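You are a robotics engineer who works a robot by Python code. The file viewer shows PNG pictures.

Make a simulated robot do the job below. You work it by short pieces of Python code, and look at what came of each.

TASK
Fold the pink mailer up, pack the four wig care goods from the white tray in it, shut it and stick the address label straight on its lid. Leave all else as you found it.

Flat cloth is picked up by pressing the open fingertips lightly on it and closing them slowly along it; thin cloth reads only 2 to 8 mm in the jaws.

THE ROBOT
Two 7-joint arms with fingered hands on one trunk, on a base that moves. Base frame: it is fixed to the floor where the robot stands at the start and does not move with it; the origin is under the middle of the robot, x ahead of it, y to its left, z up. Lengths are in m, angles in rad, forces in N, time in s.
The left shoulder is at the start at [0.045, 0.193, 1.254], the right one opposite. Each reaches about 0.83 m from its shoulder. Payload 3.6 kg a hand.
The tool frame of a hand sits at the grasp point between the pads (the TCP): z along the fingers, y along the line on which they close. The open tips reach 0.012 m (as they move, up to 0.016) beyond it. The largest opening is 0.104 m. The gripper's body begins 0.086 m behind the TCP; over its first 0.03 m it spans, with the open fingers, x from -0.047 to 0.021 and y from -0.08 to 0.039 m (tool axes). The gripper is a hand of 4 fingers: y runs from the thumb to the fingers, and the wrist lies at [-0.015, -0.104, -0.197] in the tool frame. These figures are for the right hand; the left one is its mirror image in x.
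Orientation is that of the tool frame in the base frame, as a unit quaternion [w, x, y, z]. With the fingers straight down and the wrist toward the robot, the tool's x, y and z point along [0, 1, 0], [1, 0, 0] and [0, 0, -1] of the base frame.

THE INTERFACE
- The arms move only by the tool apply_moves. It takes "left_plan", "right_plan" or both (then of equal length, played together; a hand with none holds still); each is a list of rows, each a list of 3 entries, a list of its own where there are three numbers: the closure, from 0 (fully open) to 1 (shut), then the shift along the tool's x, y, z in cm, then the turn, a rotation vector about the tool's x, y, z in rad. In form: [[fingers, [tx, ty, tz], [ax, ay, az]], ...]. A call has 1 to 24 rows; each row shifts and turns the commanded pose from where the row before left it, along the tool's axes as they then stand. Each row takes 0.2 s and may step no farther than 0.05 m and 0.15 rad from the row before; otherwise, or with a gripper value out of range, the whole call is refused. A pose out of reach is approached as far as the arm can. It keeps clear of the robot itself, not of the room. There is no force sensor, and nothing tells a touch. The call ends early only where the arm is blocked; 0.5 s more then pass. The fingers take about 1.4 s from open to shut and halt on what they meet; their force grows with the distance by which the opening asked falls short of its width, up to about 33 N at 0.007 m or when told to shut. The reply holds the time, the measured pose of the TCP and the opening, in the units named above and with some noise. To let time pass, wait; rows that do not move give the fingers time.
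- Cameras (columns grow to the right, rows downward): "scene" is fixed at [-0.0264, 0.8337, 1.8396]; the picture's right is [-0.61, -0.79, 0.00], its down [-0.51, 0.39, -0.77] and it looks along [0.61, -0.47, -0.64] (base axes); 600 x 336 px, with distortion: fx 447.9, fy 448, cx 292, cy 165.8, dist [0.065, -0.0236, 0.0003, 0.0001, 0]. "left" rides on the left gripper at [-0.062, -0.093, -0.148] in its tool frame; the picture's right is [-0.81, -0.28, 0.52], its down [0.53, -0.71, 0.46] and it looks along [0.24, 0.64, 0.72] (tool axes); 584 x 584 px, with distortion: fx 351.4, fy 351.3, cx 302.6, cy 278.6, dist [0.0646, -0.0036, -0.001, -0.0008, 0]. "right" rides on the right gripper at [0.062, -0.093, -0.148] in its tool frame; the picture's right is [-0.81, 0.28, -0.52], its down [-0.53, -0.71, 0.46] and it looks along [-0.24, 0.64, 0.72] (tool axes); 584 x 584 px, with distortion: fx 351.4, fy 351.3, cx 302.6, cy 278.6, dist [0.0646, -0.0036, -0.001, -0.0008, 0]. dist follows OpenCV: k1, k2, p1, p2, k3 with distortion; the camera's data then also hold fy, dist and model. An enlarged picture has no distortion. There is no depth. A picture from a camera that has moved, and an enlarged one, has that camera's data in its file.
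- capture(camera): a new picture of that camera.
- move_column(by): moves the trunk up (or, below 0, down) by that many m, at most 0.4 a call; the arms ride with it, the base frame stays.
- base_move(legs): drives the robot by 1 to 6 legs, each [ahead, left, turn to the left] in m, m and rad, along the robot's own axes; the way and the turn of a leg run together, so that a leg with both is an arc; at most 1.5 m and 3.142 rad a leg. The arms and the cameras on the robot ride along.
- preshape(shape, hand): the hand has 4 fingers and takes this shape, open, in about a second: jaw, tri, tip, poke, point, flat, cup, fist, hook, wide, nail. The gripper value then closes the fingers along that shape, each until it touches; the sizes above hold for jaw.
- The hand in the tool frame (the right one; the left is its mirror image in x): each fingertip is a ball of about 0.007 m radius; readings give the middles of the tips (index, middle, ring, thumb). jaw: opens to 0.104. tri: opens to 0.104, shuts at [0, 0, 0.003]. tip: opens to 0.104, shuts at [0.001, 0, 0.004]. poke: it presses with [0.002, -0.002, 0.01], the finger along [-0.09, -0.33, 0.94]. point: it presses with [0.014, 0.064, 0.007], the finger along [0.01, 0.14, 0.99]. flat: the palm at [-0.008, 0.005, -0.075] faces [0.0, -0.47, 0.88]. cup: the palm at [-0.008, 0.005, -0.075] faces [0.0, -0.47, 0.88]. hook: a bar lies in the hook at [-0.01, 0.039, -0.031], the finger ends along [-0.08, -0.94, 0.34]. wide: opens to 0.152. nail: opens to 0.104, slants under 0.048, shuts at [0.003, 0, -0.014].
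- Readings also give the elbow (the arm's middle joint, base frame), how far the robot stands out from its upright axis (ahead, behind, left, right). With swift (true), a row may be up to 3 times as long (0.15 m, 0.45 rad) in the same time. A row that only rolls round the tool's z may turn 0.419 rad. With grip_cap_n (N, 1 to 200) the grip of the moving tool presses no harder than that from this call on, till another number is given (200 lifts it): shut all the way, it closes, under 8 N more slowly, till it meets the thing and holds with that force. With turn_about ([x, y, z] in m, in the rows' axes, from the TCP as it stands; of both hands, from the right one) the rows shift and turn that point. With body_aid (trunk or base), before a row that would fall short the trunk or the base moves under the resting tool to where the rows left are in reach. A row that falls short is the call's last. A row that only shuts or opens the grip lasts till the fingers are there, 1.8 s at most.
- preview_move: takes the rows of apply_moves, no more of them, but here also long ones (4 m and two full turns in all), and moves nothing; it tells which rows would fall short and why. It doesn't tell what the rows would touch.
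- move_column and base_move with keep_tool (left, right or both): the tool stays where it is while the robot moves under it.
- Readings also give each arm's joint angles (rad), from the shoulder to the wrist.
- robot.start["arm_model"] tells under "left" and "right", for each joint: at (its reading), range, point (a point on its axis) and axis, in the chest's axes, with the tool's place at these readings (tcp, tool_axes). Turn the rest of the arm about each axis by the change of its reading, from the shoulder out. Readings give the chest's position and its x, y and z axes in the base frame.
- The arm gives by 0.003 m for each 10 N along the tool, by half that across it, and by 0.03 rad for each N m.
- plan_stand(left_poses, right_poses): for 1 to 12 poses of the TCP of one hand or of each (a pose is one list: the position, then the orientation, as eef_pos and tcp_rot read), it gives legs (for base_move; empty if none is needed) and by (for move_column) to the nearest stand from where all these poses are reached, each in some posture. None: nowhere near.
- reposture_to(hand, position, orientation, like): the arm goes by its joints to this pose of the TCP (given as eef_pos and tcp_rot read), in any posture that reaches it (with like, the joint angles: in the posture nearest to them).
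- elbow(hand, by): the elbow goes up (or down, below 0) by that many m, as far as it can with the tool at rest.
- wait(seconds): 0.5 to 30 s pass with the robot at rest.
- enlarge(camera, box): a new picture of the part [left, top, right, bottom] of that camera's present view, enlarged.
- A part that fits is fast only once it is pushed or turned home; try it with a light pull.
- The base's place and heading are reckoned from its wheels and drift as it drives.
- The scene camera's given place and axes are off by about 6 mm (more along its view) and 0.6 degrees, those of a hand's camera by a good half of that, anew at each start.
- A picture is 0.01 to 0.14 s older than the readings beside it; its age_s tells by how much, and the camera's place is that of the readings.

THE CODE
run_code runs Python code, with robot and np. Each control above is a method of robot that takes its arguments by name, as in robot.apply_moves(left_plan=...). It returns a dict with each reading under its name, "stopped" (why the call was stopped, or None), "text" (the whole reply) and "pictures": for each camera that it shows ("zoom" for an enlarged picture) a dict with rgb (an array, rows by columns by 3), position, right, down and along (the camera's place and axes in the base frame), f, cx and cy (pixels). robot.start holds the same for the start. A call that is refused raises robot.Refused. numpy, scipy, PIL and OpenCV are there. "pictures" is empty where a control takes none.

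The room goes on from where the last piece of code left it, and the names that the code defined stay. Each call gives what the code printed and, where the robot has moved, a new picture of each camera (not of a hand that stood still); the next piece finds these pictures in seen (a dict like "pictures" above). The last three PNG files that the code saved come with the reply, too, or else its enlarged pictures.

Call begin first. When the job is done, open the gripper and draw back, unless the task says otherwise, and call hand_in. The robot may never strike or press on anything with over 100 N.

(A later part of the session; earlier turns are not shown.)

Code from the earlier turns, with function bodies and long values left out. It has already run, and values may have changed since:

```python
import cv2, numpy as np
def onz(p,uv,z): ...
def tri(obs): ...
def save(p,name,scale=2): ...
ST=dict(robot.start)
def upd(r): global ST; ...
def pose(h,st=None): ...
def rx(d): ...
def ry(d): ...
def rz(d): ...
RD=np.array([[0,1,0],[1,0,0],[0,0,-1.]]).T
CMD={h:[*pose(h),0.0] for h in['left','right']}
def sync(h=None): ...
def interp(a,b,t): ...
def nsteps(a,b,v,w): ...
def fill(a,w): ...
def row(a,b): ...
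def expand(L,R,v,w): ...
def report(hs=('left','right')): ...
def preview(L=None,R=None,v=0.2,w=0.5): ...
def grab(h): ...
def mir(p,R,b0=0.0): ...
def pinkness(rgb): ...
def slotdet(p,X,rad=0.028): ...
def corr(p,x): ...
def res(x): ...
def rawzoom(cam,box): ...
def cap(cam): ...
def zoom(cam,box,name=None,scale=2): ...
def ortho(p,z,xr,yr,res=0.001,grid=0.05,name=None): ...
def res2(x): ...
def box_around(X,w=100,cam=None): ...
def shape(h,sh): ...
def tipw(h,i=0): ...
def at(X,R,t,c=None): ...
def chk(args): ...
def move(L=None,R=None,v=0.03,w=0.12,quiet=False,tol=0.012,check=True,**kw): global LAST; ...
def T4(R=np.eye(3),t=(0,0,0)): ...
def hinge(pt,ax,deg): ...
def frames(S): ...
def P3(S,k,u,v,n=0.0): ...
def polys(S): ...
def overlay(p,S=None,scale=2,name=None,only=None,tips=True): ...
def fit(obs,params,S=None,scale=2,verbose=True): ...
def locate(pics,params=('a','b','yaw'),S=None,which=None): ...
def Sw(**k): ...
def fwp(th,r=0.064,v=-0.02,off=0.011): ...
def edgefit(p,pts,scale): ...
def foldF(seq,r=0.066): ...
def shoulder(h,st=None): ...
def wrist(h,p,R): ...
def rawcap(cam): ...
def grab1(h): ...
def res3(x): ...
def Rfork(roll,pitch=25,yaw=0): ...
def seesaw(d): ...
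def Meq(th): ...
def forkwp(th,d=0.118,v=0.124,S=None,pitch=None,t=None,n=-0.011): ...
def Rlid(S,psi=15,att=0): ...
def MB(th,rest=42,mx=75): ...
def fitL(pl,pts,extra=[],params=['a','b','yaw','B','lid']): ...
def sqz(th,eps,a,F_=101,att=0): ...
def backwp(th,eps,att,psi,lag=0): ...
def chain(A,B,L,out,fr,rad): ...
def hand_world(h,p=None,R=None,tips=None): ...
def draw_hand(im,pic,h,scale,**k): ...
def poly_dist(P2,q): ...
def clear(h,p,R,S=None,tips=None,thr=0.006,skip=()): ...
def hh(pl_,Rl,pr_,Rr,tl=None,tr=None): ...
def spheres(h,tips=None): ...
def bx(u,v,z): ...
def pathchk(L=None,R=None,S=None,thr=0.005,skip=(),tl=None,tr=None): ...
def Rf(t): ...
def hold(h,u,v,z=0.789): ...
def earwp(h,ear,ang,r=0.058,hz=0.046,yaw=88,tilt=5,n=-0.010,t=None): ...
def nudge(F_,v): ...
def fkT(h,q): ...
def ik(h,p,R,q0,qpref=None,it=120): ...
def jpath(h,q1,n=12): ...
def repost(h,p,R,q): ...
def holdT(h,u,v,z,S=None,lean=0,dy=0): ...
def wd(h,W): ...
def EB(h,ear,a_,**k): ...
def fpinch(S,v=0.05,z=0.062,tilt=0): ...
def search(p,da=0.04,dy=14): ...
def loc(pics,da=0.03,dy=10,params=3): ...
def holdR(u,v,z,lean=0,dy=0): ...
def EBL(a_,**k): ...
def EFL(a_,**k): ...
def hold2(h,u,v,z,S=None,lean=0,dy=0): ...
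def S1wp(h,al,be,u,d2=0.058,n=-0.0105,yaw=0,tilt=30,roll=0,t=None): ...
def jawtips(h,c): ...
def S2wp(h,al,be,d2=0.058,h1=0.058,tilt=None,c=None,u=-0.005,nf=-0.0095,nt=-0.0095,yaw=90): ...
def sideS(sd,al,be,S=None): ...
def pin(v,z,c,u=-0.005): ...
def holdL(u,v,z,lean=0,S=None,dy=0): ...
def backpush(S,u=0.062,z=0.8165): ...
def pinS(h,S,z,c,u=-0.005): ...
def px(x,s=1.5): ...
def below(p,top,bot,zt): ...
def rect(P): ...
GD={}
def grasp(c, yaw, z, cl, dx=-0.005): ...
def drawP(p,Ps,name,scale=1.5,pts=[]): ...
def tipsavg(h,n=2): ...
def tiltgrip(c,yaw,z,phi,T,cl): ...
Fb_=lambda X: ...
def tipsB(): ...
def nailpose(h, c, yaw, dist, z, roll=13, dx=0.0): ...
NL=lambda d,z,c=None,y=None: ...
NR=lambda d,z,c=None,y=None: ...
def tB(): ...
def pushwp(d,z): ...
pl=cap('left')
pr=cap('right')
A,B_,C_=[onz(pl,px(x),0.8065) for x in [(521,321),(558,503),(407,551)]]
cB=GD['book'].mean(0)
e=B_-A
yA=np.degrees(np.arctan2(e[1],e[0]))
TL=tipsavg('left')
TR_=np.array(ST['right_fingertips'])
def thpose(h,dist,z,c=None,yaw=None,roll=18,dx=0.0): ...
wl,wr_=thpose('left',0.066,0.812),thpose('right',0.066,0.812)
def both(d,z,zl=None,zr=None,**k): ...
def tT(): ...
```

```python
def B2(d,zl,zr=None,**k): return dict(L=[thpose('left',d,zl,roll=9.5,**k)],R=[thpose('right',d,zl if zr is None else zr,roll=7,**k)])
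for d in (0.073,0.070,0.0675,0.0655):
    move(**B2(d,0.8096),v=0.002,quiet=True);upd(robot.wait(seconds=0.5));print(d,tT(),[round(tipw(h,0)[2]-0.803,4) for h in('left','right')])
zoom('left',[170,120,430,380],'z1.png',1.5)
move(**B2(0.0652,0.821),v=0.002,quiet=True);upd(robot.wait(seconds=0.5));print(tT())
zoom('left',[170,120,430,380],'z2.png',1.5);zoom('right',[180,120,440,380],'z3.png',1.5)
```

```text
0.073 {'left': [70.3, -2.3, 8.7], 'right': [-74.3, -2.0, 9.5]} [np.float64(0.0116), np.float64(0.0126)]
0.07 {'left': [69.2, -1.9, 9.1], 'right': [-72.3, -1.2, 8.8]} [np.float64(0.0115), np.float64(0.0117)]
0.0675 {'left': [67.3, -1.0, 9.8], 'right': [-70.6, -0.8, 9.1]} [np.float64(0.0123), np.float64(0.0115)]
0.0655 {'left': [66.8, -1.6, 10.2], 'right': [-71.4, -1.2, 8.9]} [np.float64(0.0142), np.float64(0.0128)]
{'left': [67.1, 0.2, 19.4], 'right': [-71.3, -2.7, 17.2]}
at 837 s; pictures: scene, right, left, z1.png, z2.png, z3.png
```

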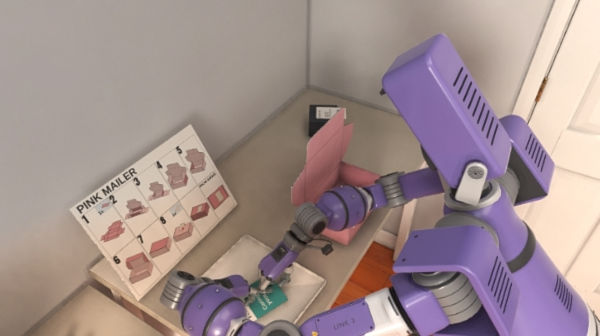

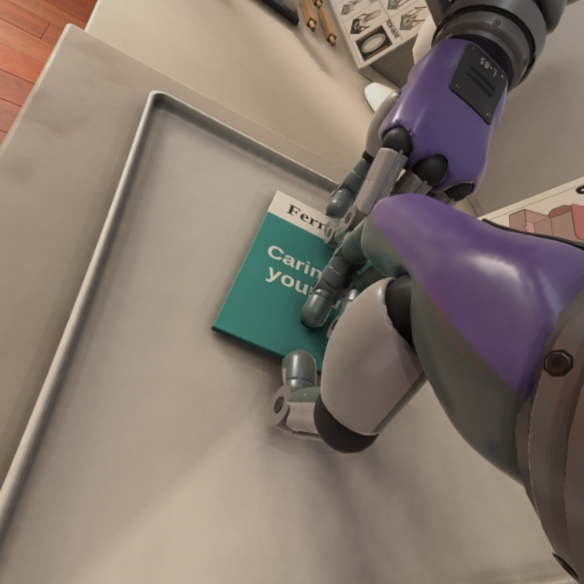

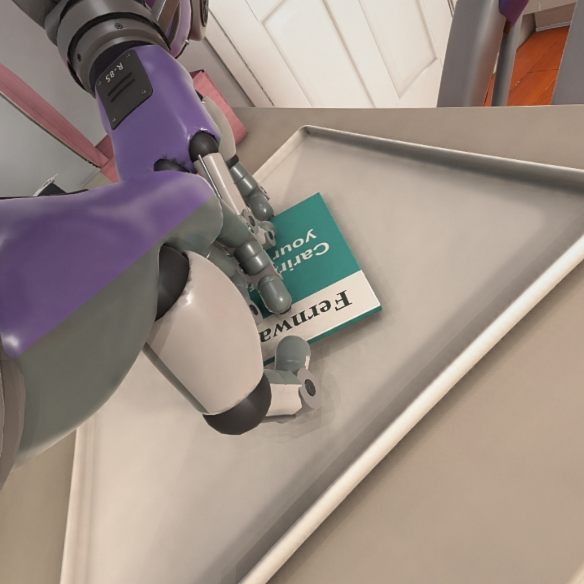

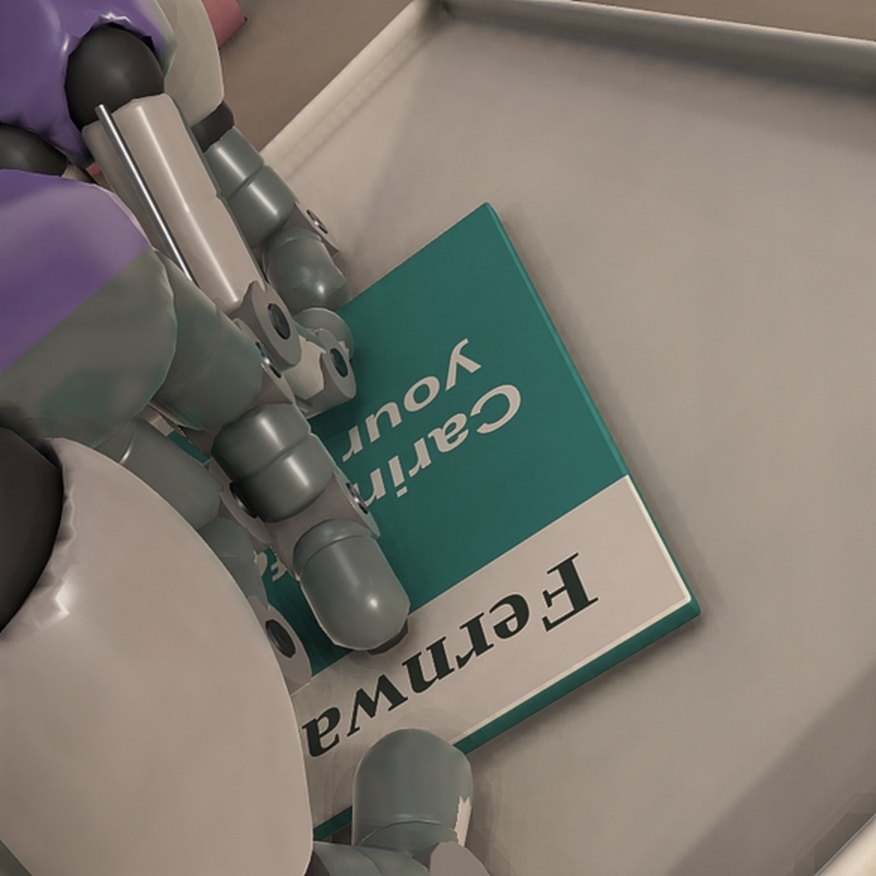

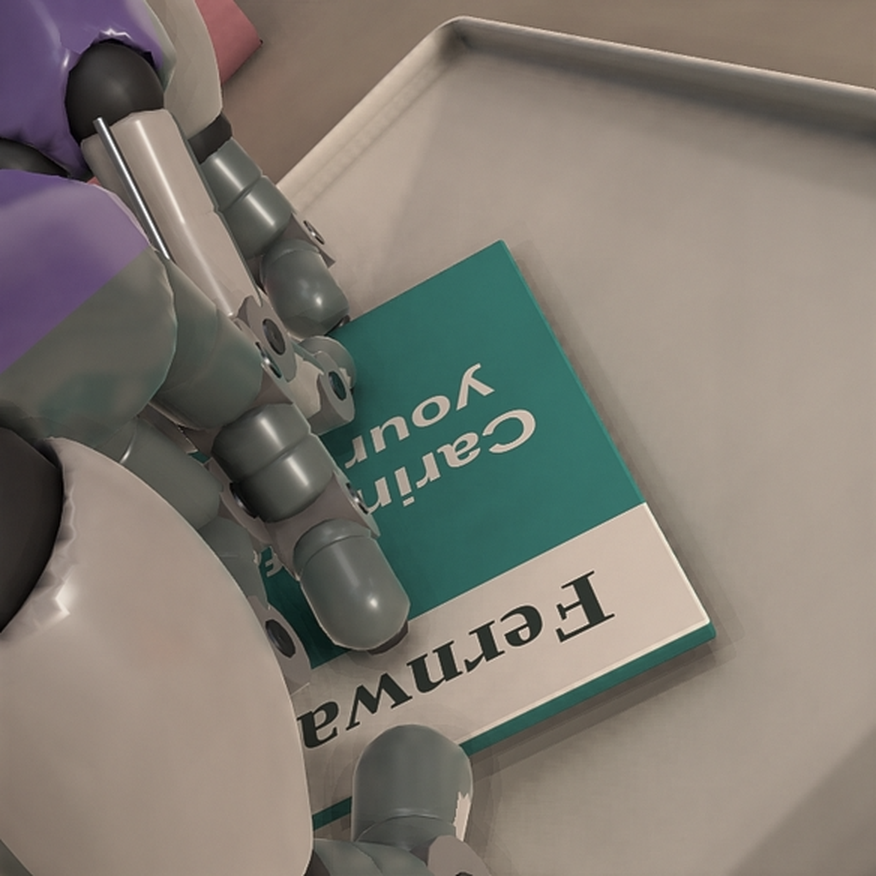

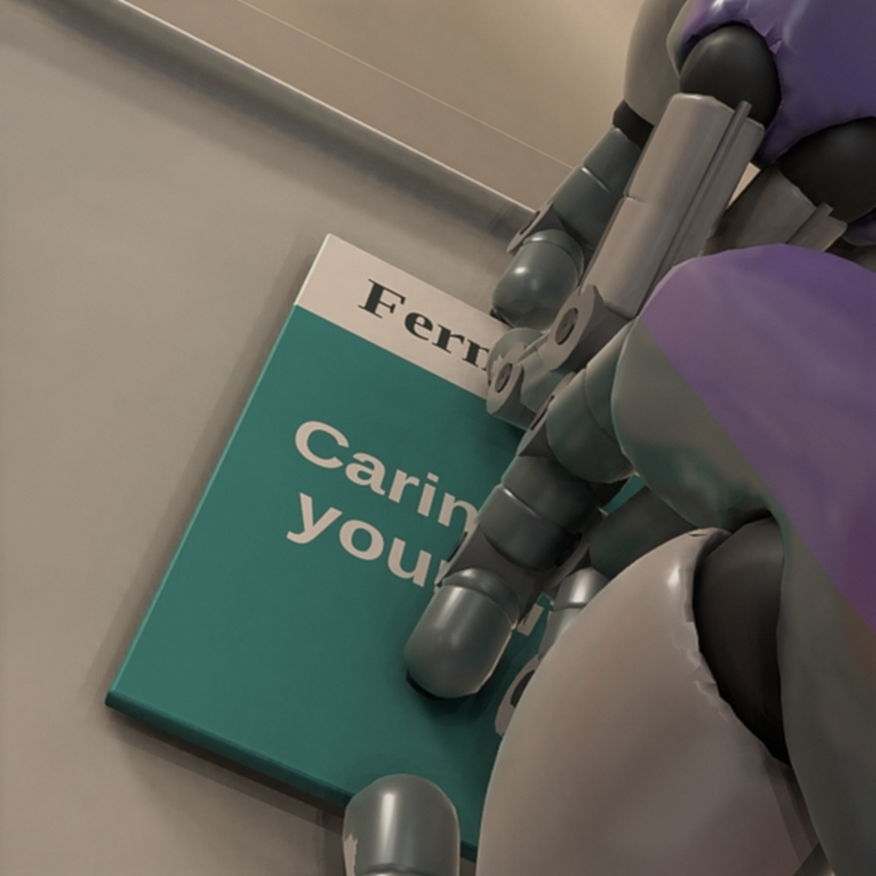

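```python
za=zoom('left',[170,120,430,380]);zb=zoom('right',[180,120,440,380])
print(tri([(za,px((707,624))),(zb,px((330,235)))]),tri([(za,px((502,240))),(zb,px((107,697)))]))
report(['left','right']);print(ST['left_fingertips'],ST['right_fingertips'])
zoom('scene',[200,250,310,335],'s.png',1.5)
```

```text
(array([0.0335, 0.5799, 0.809 ]), [0.0002, 0.0002]) (array([-0.0146,  0.4643,  0.8054]), [0.0002, 0.0002])
left p [0.0716 0.5506 0.811 ] err mm [-0.5  2.1  1.7] rot err [ 0.2 -0.   0.5] w 0.017 q [ 1.43  0.69 -0.9   0.96  1.83 -1.71 -1.83]
right p [0.0334 0.4574 0.8075] err mm [ 0.9 -4.3 -0.4] rot err [-0.3  0.1 -0.2] w 0.0174 q [ 1.27  0.19 -1.14  1.62  0.77 -1.01  0.02]
[[-0.0032, 0.0151, -0.0139], [0.0091, -0.0043, -0.0467], [0.0244, -0.0066, -0.0554], [-0.0018, -0.017, -0.0143]] [[0.0035, 0.0152, -0.0139], [-0.0081, -0.004, -0.0473], [-0.0251, -0.0072, -0.0548], [0.0019, -0.017, -0.0148]]
at 837 s; pictures: s.png
```

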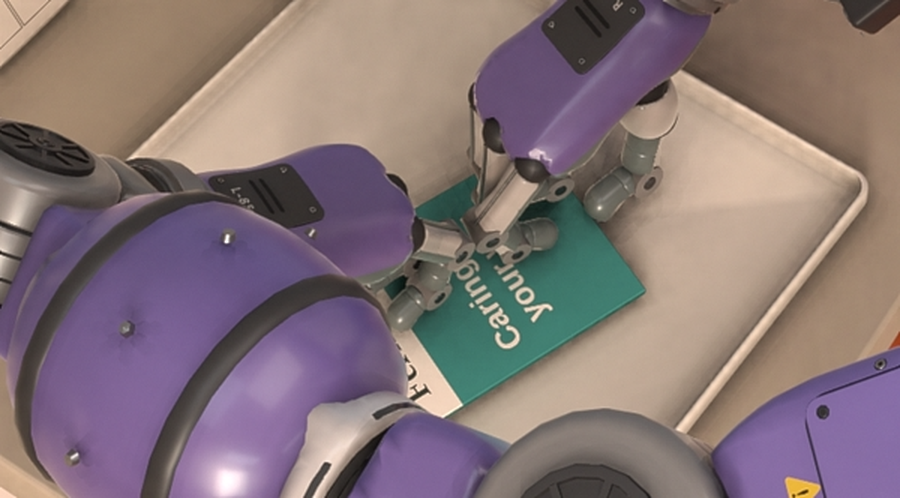

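```python
pl=cap('left');pr=cap('right')
for zt in (0.808,0.812,0.816,0.82):
    a1=np.array([onz(pl,x,zt)[:2] for x in [(330,503),(450,380),(560,272)]]);a2=np.array([onz(pr,x,zt)[:2] for x in [(175,97),(250,135),(325,176)]]);print(zt,a1.round(4).tolist(),a2.round(4).tolist())
move(**B2(0.0655,0.8105),v=0.003,quiet=True);move(**B2(0.074,0.811),v=0.003,quiet=True)
def thpose(h,dist,z,c=None,yaw=None,roll=9,dx=0.0,dyaw=12):
    c=cB if c is None else c;yaw=yA if yaw is None else yaw
    sg=1 if h=='left' else -1;T=TL if h=='left' else TR_
    ax=np.array([np.cos(np.radians(yaw)),np.sin(np.radians(yaw)),0]);fw=np.array([ax[1],-ax[0],0])
    R=rz((yaw-180 if h=='left' else yaw)+dyaw)@ry(-roll)@RD
    return at(np.array([c[0],c[1],z])+sg*dist*ax+dx*fw,R,T[3],0.85)
move(**B2(0.075,0.817,dyaw=0),v=0.004,quiet=True)
move(**B2(0.076,0.817,dx=-0.008),v=0.004,w=0.05)
za=zoom('left',[170,120,430,380],'z1.png',1.5);zb=zoom('right',[180,120,440,380],'z2.png',1.5)
```

```text
0.808 [[0.1024, 0.6199], [0.0424, 0.6249], [-0.0116, 0.6291]] [[-0.0407, 0.6366], [0.0156, 0.6349], [0.0873, 0.6271]]
0.812 [[0.1011, 0.622], [0.043, 0.6268], [-0.0093, 0.6309]] [[-0.0416, 0.6294], [0.0131, 0.6278], [0.0828, 0.6201]]
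0.816 [[0.0998, 0.6241], [0.0436, 0.6287], [-0.007, 0.6326]] [[-0.0425, 0.6221], [0.0106, 0.6206], [0.0782, 0.6132]]
0.82 [[0.0985, 0.6261], [0.0442, 0.6306], [-0.0047, 0.6344]] [[-0.0434, 0.6149], [0.0081, 0.6134], [0.0737, 0.6062]]
left p [0.0747 0.5605 0.8059] err mm [ 1.6 -0.6  0.6] rot err [ 0.  -0.2 -0.1] w 0.016 q [ 1.35  0.78 -0.86  1.06  1.88 -1.56 -1.7 ]
right p [0.019  0.4547 0.8042] err mm [ 1.2 -1.9  0.3] rot err [-0.2 -0.3 -0. ] w 0.0162 q [ 1.3   0.21 -1.17  1.58  0.99 -0.98 -0.25]
at 841 s; pictures: scene, right, left, z1.png, z2.png
```

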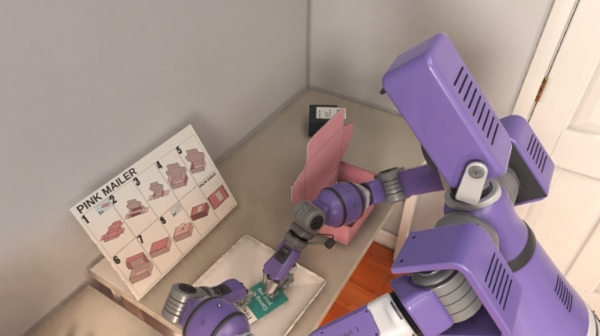

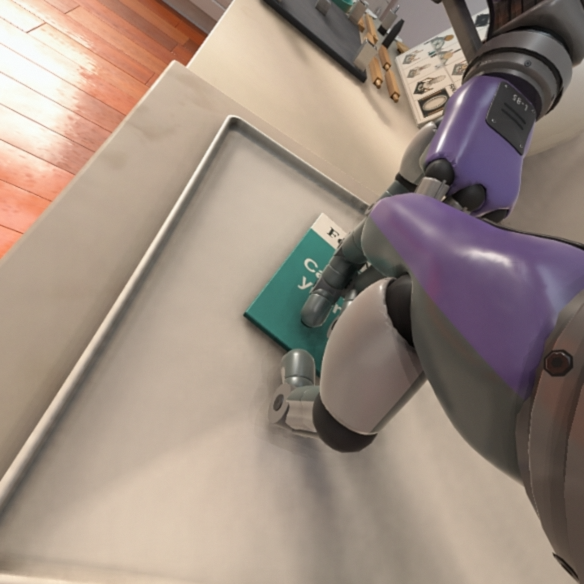

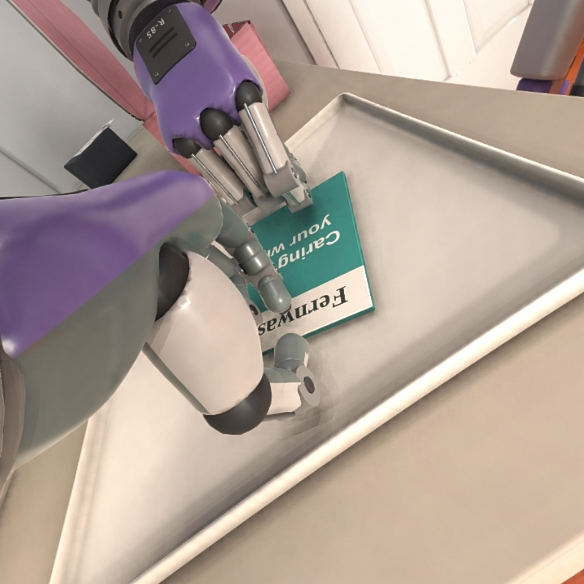

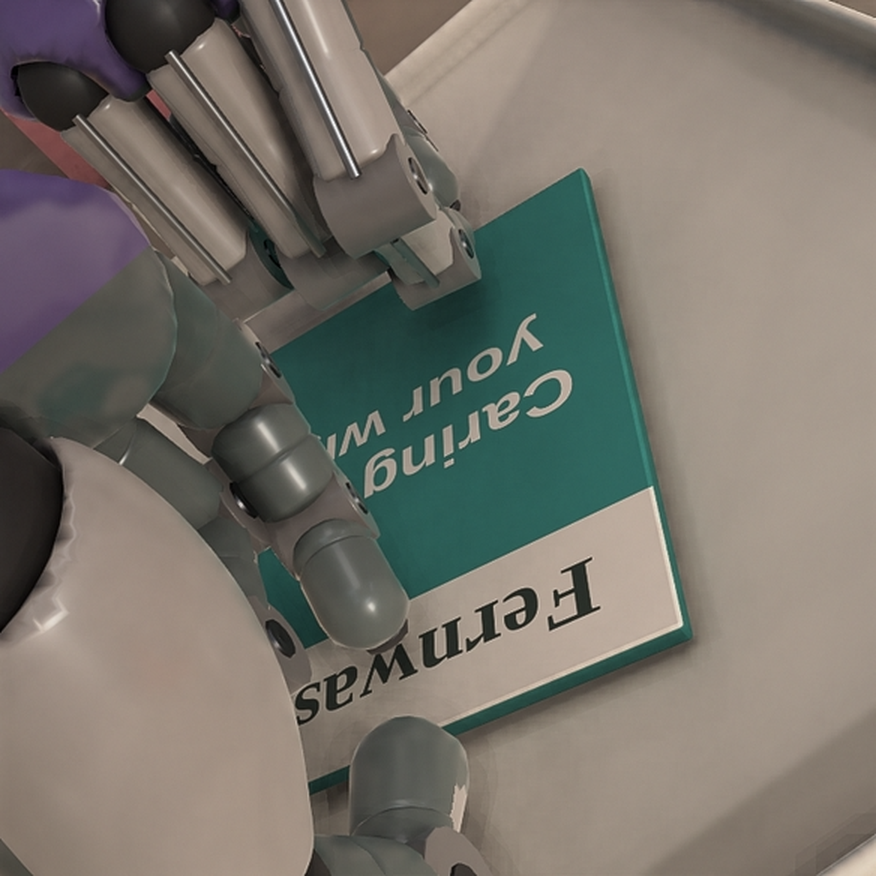

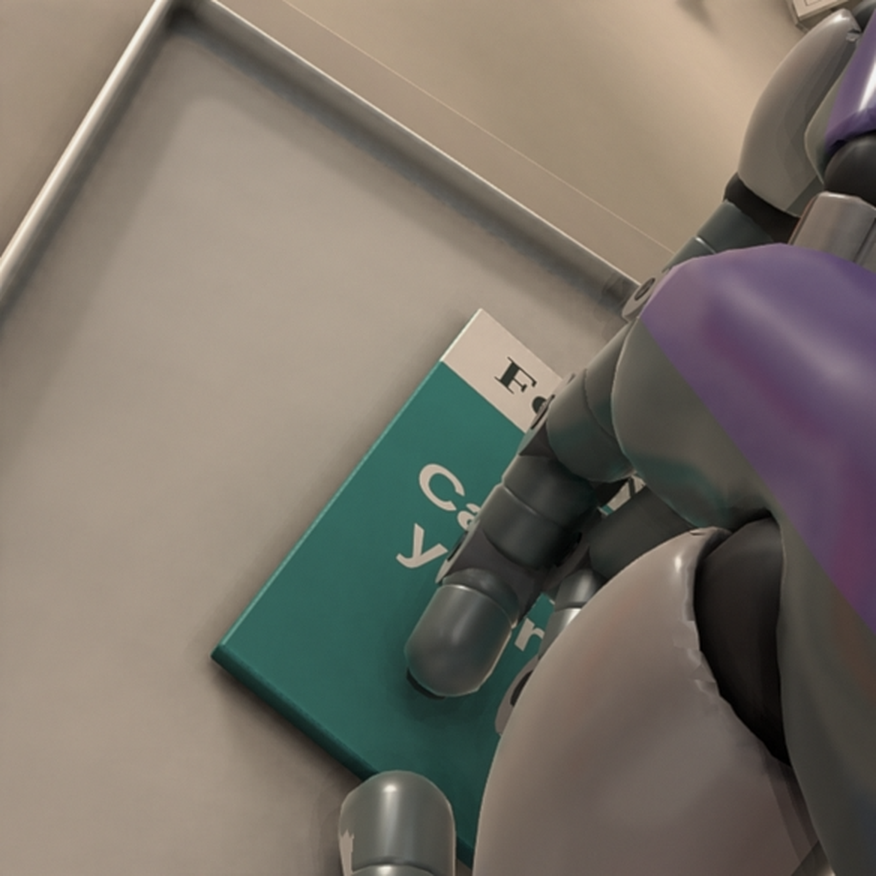

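```python
NLc=tri([(za,px((679,629))),(zb,px((481,309)))]);NRc=tri([(za,px((581,168))),(zb,px((213,654)))]);print(NLc,NRc)
e=NLc[0]-NRc[0];yA=np.degrees(np.arctan2(e[1],e[0]));axA=np.array([np.cos(np.radians(yA)),np.sin(np.radians(yA)),0]);fw=np.array([axA[1],-axA[0],0])
cB=(NLc[0]+NRc[0])/2+fw*0.0445;cB[2]=0.8065;print(cB,yA,np.linalg.norm(e))
move(**B2(0.076,0.8125,dx=-0.008),v=0.003,quiet=True)
for d in (0.074,0.070,0.0675,0.0655):
    move(**B2(d,0.8096,dx=-0.008),v=0.002,quiet=True);upd(robot.wait(seconds=0.5));print(d,tT(),[round(tipw(h,0)[2]-0.803,4) for h in('left','right')])
move(**B2(0.0655,0.8225,dx=-0.008),v=0.002,quiet=True);upd(robot.wait(seconds=0.5));print(tT())
za=zoom('left',[170,120,430,380],'z1.png',1.5);zb=zoom('right',[180,120,440,380],'z2.png',1.5)
```

```text
(array([0.0337, 0.5801, 0.8078]), [0.0005, 0.0005]) (array([-0.0149,  0.464 ,  0.8062]), [0.0007, 0.0007])
[0.0504 0.5048 0.8065] 67.23661894881944 0.1258259488688098
0.074 {'left': [72.2, 7.5, 9.3], 'right': [-75.8, 7.1, 9.1]} [np.float64(0.0129), np.float64(0.0122)]
0.07 {'left': [71.5, 7.6, 9.4], 'right': [-71.7, 7.3, 9.3]} [np.float64(0.0132), np.float64(0.0125)]
0.0675 {'left': [69.2, 5.3, 9.5], 'right': [-69.3, 6.8, 9.7]} [np.float64(0.0135), np.float64(0.0119)]
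0.0655 {'left': [66.5, 7.3, 9.3], 'right': [-70.5, 6.1, 8.5]} [np.float64(0.0133), np.float64(0.0122)]
{'left': [67.7, 7.8, 18.3], 'right': [-71.4, 7.1, 17.4]}
at 851 s; pictures: scene, right, left, z1.png, z2.png
```

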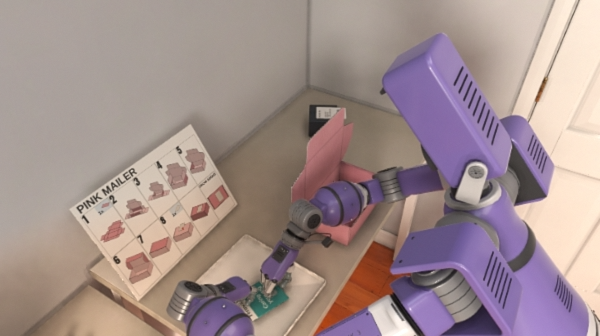

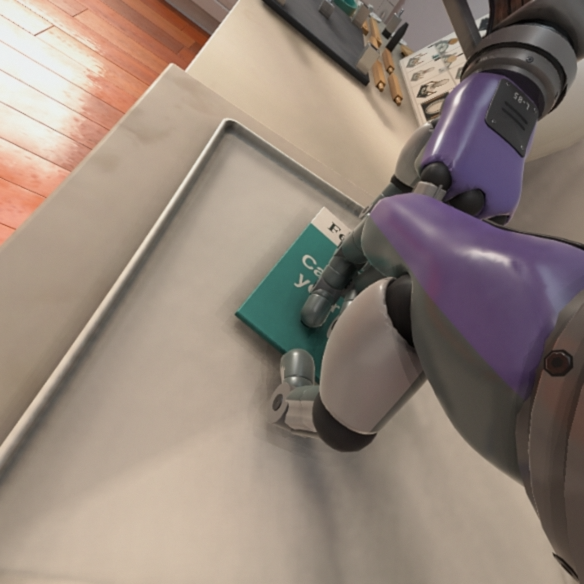

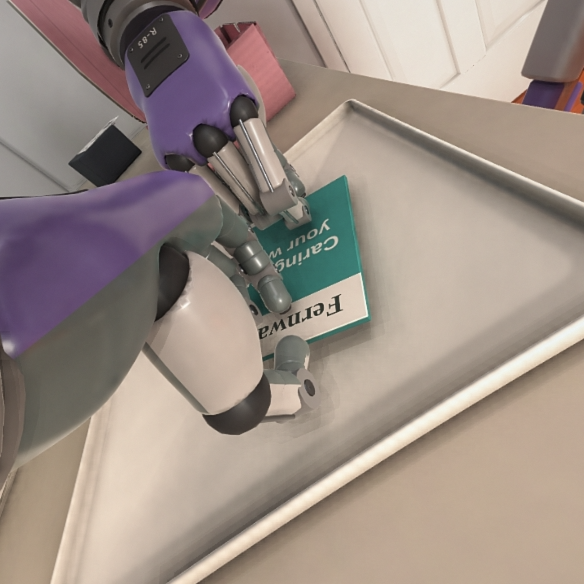

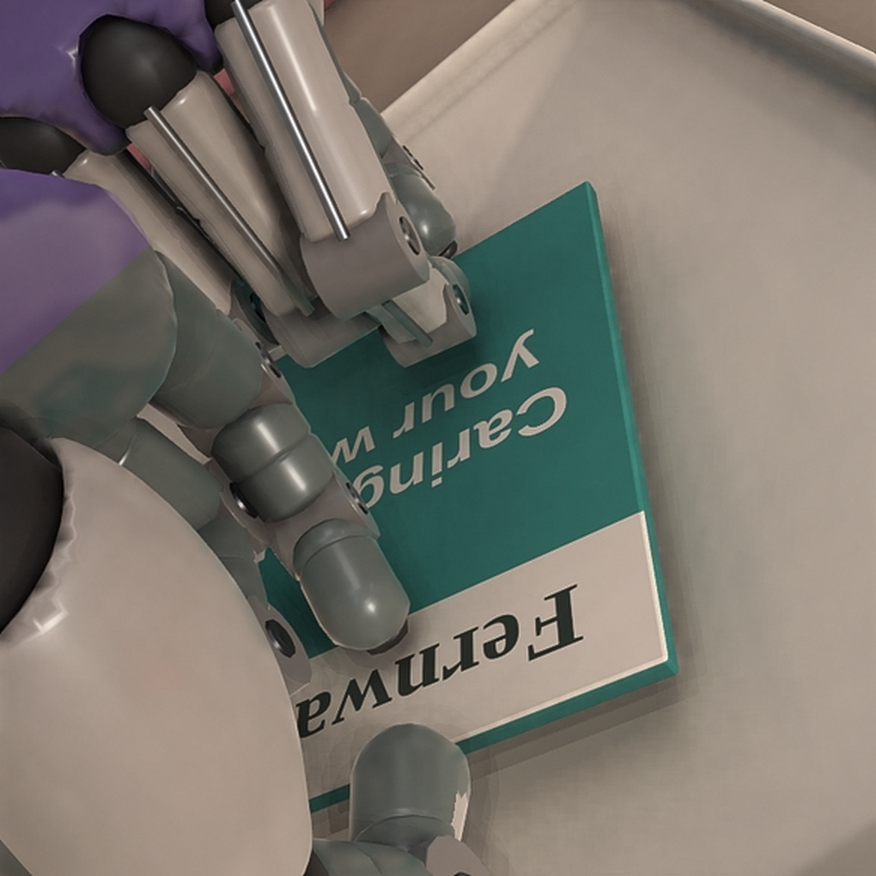

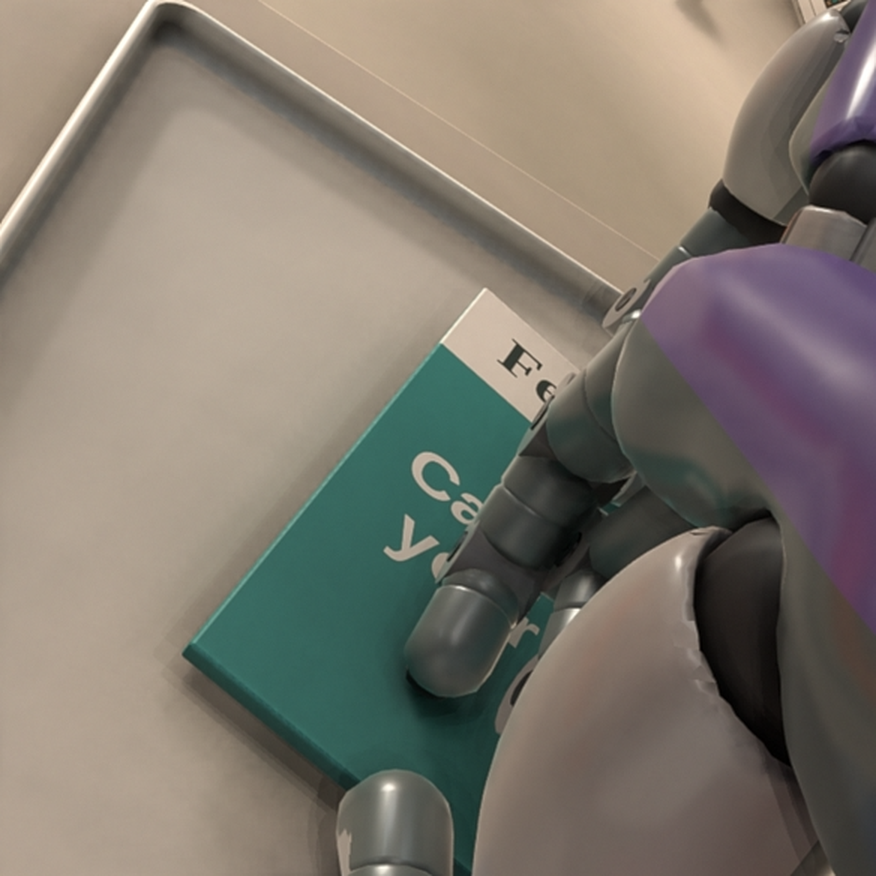

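```python
print(tri([(za,px((665,661))),(zb,px((485,289)))]),tri([(za,px((586,182))),(zb,px((184,651)))]))
cN=np.array([-0.0425,0.495,0.8065]);yN=85.2
def path2(f): return B2(0.0655,0.8235,c=cB+(cN-cB)*f,yaw=yA+(yN-yA)*min(1,f*1.6),dx=-0.008)
Ws=[path2(f) for f in np.linspace(0,1,9)]
move(L=[w['L'][0] for w in Ws[:6]],R=[w['R'][0] for w in Ws[:6]],v=0.005,w=0.03)
print(np.linalg.norm(tipw('left',3)-tipw('right',3)))
za=zoom('left',[170,120,430,380],'z1.png',1.5);zb=zoom('right',[180,120,440,380],'z2.png',1.5)
```

```text
(array([0.0313, 0.579 , 0.8162]), [0.0006, 0.0006]) (array([-0.0168,  0.4624,  0.8107]), [0.0002, 0.0002])
left p [-0.0053  0.5469  0.8122] err mm [-0.6  0.6  0.4] rot err [ 0.1 -0.3  0.2] w 0.017 q [ 0.98  1.15 -0.77  1.71  1.96 -1.06 -1.3 ]
right p [-0.0176  0.4458  0.809 ] err mm [ 3.4 -4.5 -1.4] rot err [-0.4 -0.3 -0.3] w 0.0163 q [ 1.33  0.23 -1.19  1.59  1.26 -1.07 -0.61]
0.13903869443331812
at 854 s; pictures: scene, right, left, z1.png, z2.png
```

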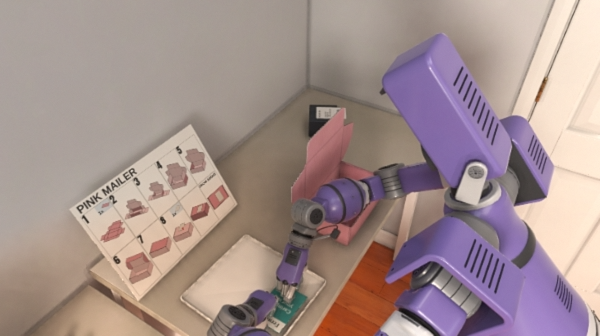

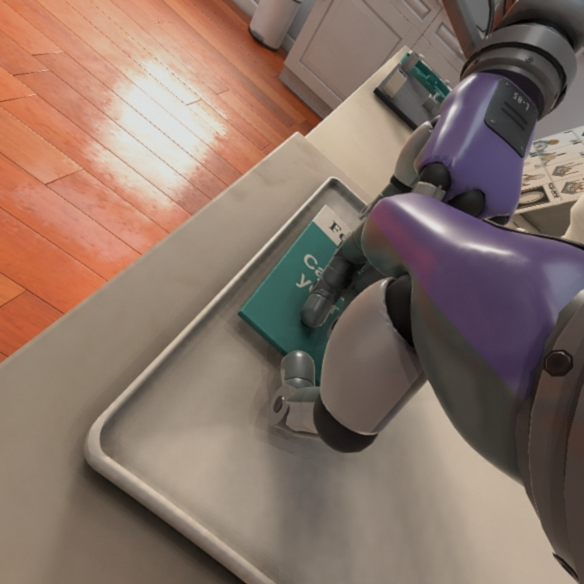

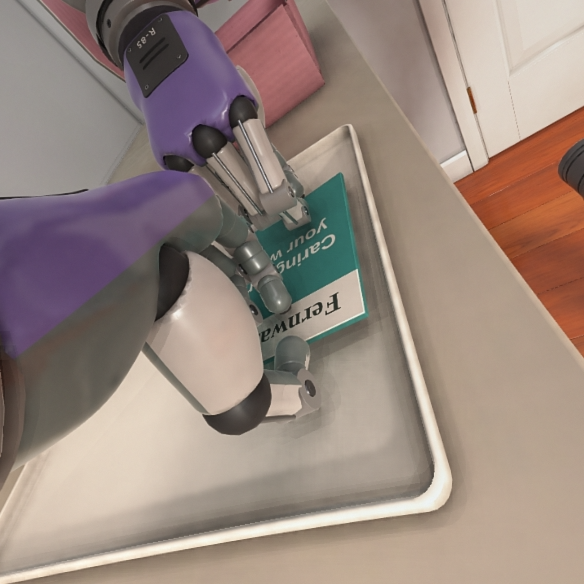

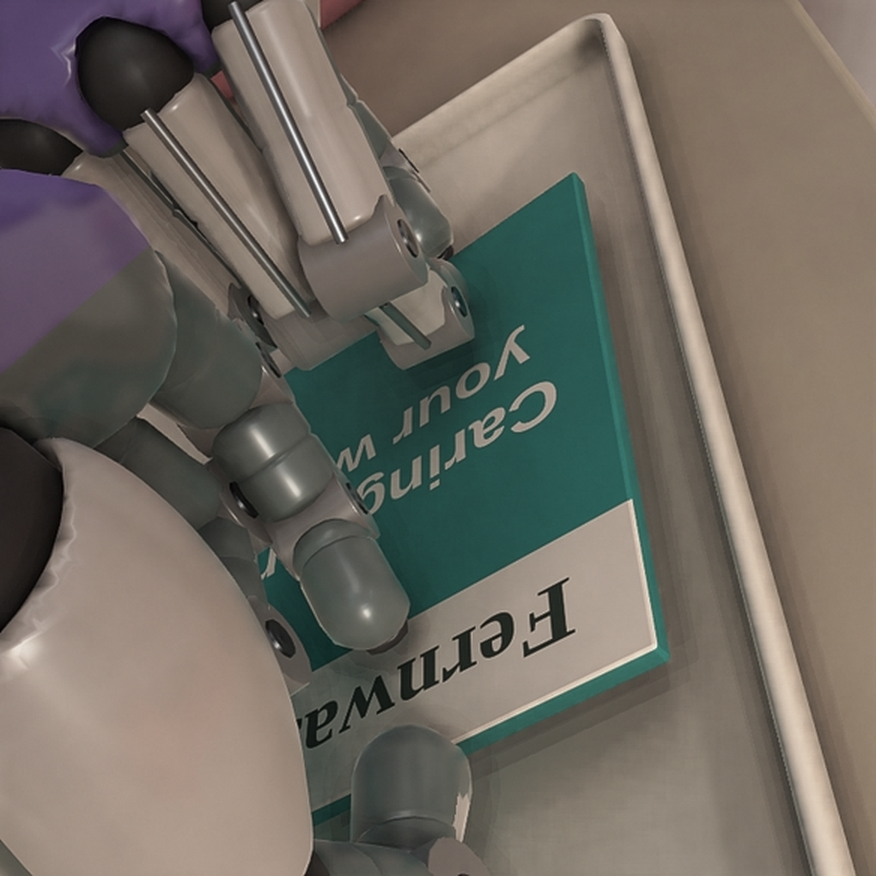

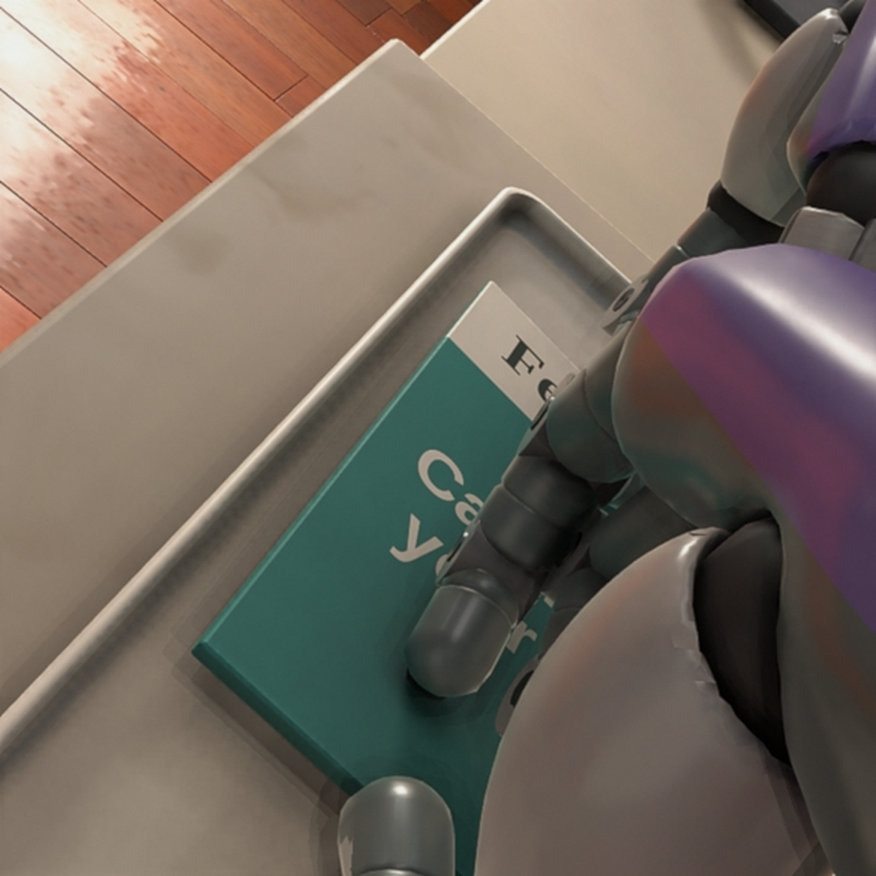

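```python
import inspect
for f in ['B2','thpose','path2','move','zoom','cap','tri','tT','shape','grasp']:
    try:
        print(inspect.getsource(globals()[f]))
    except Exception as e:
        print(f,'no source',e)
print(cB,yA,cN,yN)
for h in ['left','right']:
    try:
        print(h,pose(h), tipw(h,3))
    except Exception as e:
        print(h,e)
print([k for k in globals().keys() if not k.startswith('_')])
```

```text
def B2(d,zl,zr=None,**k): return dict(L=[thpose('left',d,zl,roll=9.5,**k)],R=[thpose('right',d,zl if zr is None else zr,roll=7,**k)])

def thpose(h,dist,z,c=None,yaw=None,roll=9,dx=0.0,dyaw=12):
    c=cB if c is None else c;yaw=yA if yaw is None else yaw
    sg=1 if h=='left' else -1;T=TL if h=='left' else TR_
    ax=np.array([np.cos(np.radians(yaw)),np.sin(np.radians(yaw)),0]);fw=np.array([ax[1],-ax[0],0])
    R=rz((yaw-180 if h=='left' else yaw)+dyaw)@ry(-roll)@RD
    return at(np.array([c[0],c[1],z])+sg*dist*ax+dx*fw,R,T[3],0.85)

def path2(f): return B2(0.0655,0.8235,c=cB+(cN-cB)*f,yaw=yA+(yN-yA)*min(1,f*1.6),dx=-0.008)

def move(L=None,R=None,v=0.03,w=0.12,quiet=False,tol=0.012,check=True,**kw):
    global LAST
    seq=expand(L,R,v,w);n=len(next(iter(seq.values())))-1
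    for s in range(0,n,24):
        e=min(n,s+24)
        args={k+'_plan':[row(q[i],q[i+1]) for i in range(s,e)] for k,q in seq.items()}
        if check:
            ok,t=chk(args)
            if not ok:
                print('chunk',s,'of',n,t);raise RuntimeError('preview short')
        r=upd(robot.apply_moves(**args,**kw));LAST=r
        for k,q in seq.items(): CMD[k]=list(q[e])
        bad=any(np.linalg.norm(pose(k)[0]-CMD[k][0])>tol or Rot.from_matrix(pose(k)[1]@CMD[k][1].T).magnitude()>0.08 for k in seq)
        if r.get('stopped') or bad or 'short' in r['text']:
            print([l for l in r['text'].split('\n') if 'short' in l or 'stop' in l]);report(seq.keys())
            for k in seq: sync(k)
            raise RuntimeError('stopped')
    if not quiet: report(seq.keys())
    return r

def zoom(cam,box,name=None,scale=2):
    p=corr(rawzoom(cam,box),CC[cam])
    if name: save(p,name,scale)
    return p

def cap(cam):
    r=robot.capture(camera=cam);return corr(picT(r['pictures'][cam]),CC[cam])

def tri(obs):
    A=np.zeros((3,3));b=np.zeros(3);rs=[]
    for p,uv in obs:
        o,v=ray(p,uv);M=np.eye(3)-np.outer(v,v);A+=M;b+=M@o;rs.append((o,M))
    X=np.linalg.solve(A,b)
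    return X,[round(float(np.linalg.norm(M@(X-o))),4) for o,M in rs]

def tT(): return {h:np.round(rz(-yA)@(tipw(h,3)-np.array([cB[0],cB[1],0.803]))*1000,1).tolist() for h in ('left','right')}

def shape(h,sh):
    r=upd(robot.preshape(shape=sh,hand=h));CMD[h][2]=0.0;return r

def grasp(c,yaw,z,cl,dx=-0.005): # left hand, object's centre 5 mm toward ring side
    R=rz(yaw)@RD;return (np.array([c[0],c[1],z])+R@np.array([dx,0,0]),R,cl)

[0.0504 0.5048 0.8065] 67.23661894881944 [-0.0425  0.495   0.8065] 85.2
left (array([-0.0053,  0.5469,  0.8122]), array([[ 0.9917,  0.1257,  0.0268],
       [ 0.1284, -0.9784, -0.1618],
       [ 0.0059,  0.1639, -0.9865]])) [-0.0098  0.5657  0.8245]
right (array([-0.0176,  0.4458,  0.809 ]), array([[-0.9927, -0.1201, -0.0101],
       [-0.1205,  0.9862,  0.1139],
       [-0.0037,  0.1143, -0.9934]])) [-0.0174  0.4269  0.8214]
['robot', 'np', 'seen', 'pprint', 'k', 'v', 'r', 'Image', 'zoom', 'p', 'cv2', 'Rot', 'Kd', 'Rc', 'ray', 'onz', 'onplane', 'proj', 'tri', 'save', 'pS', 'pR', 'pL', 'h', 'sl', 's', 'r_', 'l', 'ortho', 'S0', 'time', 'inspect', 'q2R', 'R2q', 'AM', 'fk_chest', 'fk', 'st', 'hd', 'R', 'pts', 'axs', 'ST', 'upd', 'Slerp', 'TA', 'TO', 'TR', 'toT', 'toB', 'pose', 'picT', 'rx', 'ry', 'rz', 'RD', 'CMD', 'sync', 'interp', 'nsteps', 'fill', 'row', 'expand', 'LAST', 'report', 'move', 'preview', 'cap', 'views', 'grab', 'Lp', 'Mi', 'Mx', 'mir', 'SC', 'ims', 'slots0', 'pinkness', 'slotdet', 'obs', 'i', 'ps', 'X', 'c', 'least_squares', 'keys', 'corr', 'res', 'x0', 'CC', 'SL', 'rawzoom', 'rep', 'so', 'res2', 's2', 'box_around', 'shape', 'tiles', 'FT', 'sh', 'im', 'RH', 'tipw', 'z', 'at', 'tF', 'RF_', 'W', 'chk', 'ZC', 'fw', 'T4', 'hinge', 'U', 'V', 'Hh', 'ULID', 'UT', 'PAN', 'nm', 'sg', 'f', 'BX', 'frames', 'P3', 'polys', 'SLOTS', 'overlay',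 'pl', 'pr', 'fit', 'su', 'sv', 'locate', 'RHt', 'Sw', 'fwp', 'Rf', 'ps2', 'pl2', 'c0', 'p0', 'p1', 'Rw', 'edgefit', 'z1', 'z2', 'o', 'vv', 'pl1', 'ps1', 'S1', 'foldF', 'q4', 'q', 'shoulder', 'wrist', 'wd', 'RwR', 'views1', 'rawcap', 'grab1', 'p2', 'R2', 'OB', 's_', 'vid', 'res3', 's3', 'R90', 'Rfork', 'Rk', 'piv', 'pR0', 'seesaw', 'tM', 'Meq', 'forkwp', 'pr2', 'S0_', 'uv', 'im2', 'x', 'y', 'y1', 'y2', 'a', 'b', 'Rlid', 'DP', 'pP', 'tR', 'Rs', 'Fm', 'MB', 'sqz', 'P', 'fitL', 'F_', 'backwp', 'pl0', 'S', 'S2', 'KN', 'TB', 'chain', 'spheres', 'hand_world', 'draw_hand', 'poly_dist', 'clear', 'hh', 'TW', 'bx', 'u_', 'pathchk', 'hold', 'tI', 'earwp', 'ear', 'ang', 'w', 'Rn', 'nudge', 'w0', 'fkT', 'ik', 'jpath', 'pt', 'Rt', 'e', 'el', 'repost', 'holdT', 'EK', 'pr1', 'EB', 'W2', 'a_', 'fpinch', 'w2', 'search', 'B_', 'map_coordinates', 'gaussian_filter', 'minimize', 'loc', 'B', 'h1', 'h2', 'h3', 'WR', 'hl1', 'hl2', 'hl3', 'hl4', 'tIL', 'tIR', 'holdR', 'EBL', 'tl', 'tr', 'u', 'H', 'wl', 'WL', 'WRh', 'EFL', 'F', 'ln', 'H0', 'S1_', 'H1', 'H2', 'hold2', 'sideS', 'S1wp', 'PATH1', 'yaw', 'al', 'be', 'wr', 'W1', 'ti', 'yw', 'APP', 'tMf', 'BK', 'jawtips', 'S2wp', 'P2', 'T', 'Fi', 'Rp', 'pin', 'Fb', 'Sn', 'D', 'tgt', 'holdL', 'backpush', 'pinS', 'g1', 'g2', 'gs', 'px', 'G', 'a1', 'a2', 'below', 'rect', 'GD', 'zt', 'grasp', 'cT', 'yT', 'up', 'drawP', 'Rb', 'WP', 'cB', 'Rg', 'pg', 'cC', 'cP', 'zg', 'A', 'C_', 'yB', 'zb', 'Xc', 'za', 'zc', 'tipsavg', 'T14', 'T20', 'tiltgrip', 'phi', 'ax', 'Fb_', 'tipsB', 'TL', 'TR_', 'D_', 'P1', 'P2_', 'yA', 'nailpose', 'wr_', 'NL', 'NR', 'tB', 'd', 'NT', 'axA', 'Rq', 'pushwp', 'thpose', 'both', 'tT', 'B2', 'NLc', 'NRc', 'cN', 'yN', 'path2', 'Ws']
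at 854 s; pictures: none, as the robot has not moved
```

```python
f=5/8
cc=cB+(cN-cB)*f;yy=yA+(yN-yA)*min(1,f*1.6)
print(cc,yy)
print({h:(CMD[h][0],pose(h)[0]) for h in ['left','right']})
move(**B2(0.0655,0.8305,0.8345,c=cc,yaw=yy,dx=-0.008),v=0.006)
pl=cap('left');pr=cap('right');ps=cap('scene')
print(tipw('left',3),tipw('right',3))
save(pl,'l.png',1.5);save(pr,'r.png',1.5)
```

```text
[-0.0076  0.4987  0.8065] 85.2
{'left': (array([-0.0047,  0.5463,  0.8118]), array([-0.0053,  0.5469,  0.8122])), 'right': (array([-0.021 ,  0.4503,  0.8104]), array([-0.0176,  0.4458,  0.809 ]))}
left p [-0.0055  0.5488  0.8186] err mm [-0.8  2.5 -0.2] rot err [ 0.1 -0.3  0.2] w 0.017 q [ 0.99  1.16 -0.76  1.72  1.96 -1.06 -1.29]
right p [-0.0181  0.4468  0.8201] err mm [ 2.9 -3.6 -1.3] rot err [-0.4  0.1 -0.1] w 0.0164 q [ 1.35  0.23 -1.18  1.61  1.28 -1.09 -0.59]
[-0.01    0.5676  0.8309] [-0.0177  0.4278  0.8325]
at 855 s; pictures: scene, right, left, l.png, r.png
```

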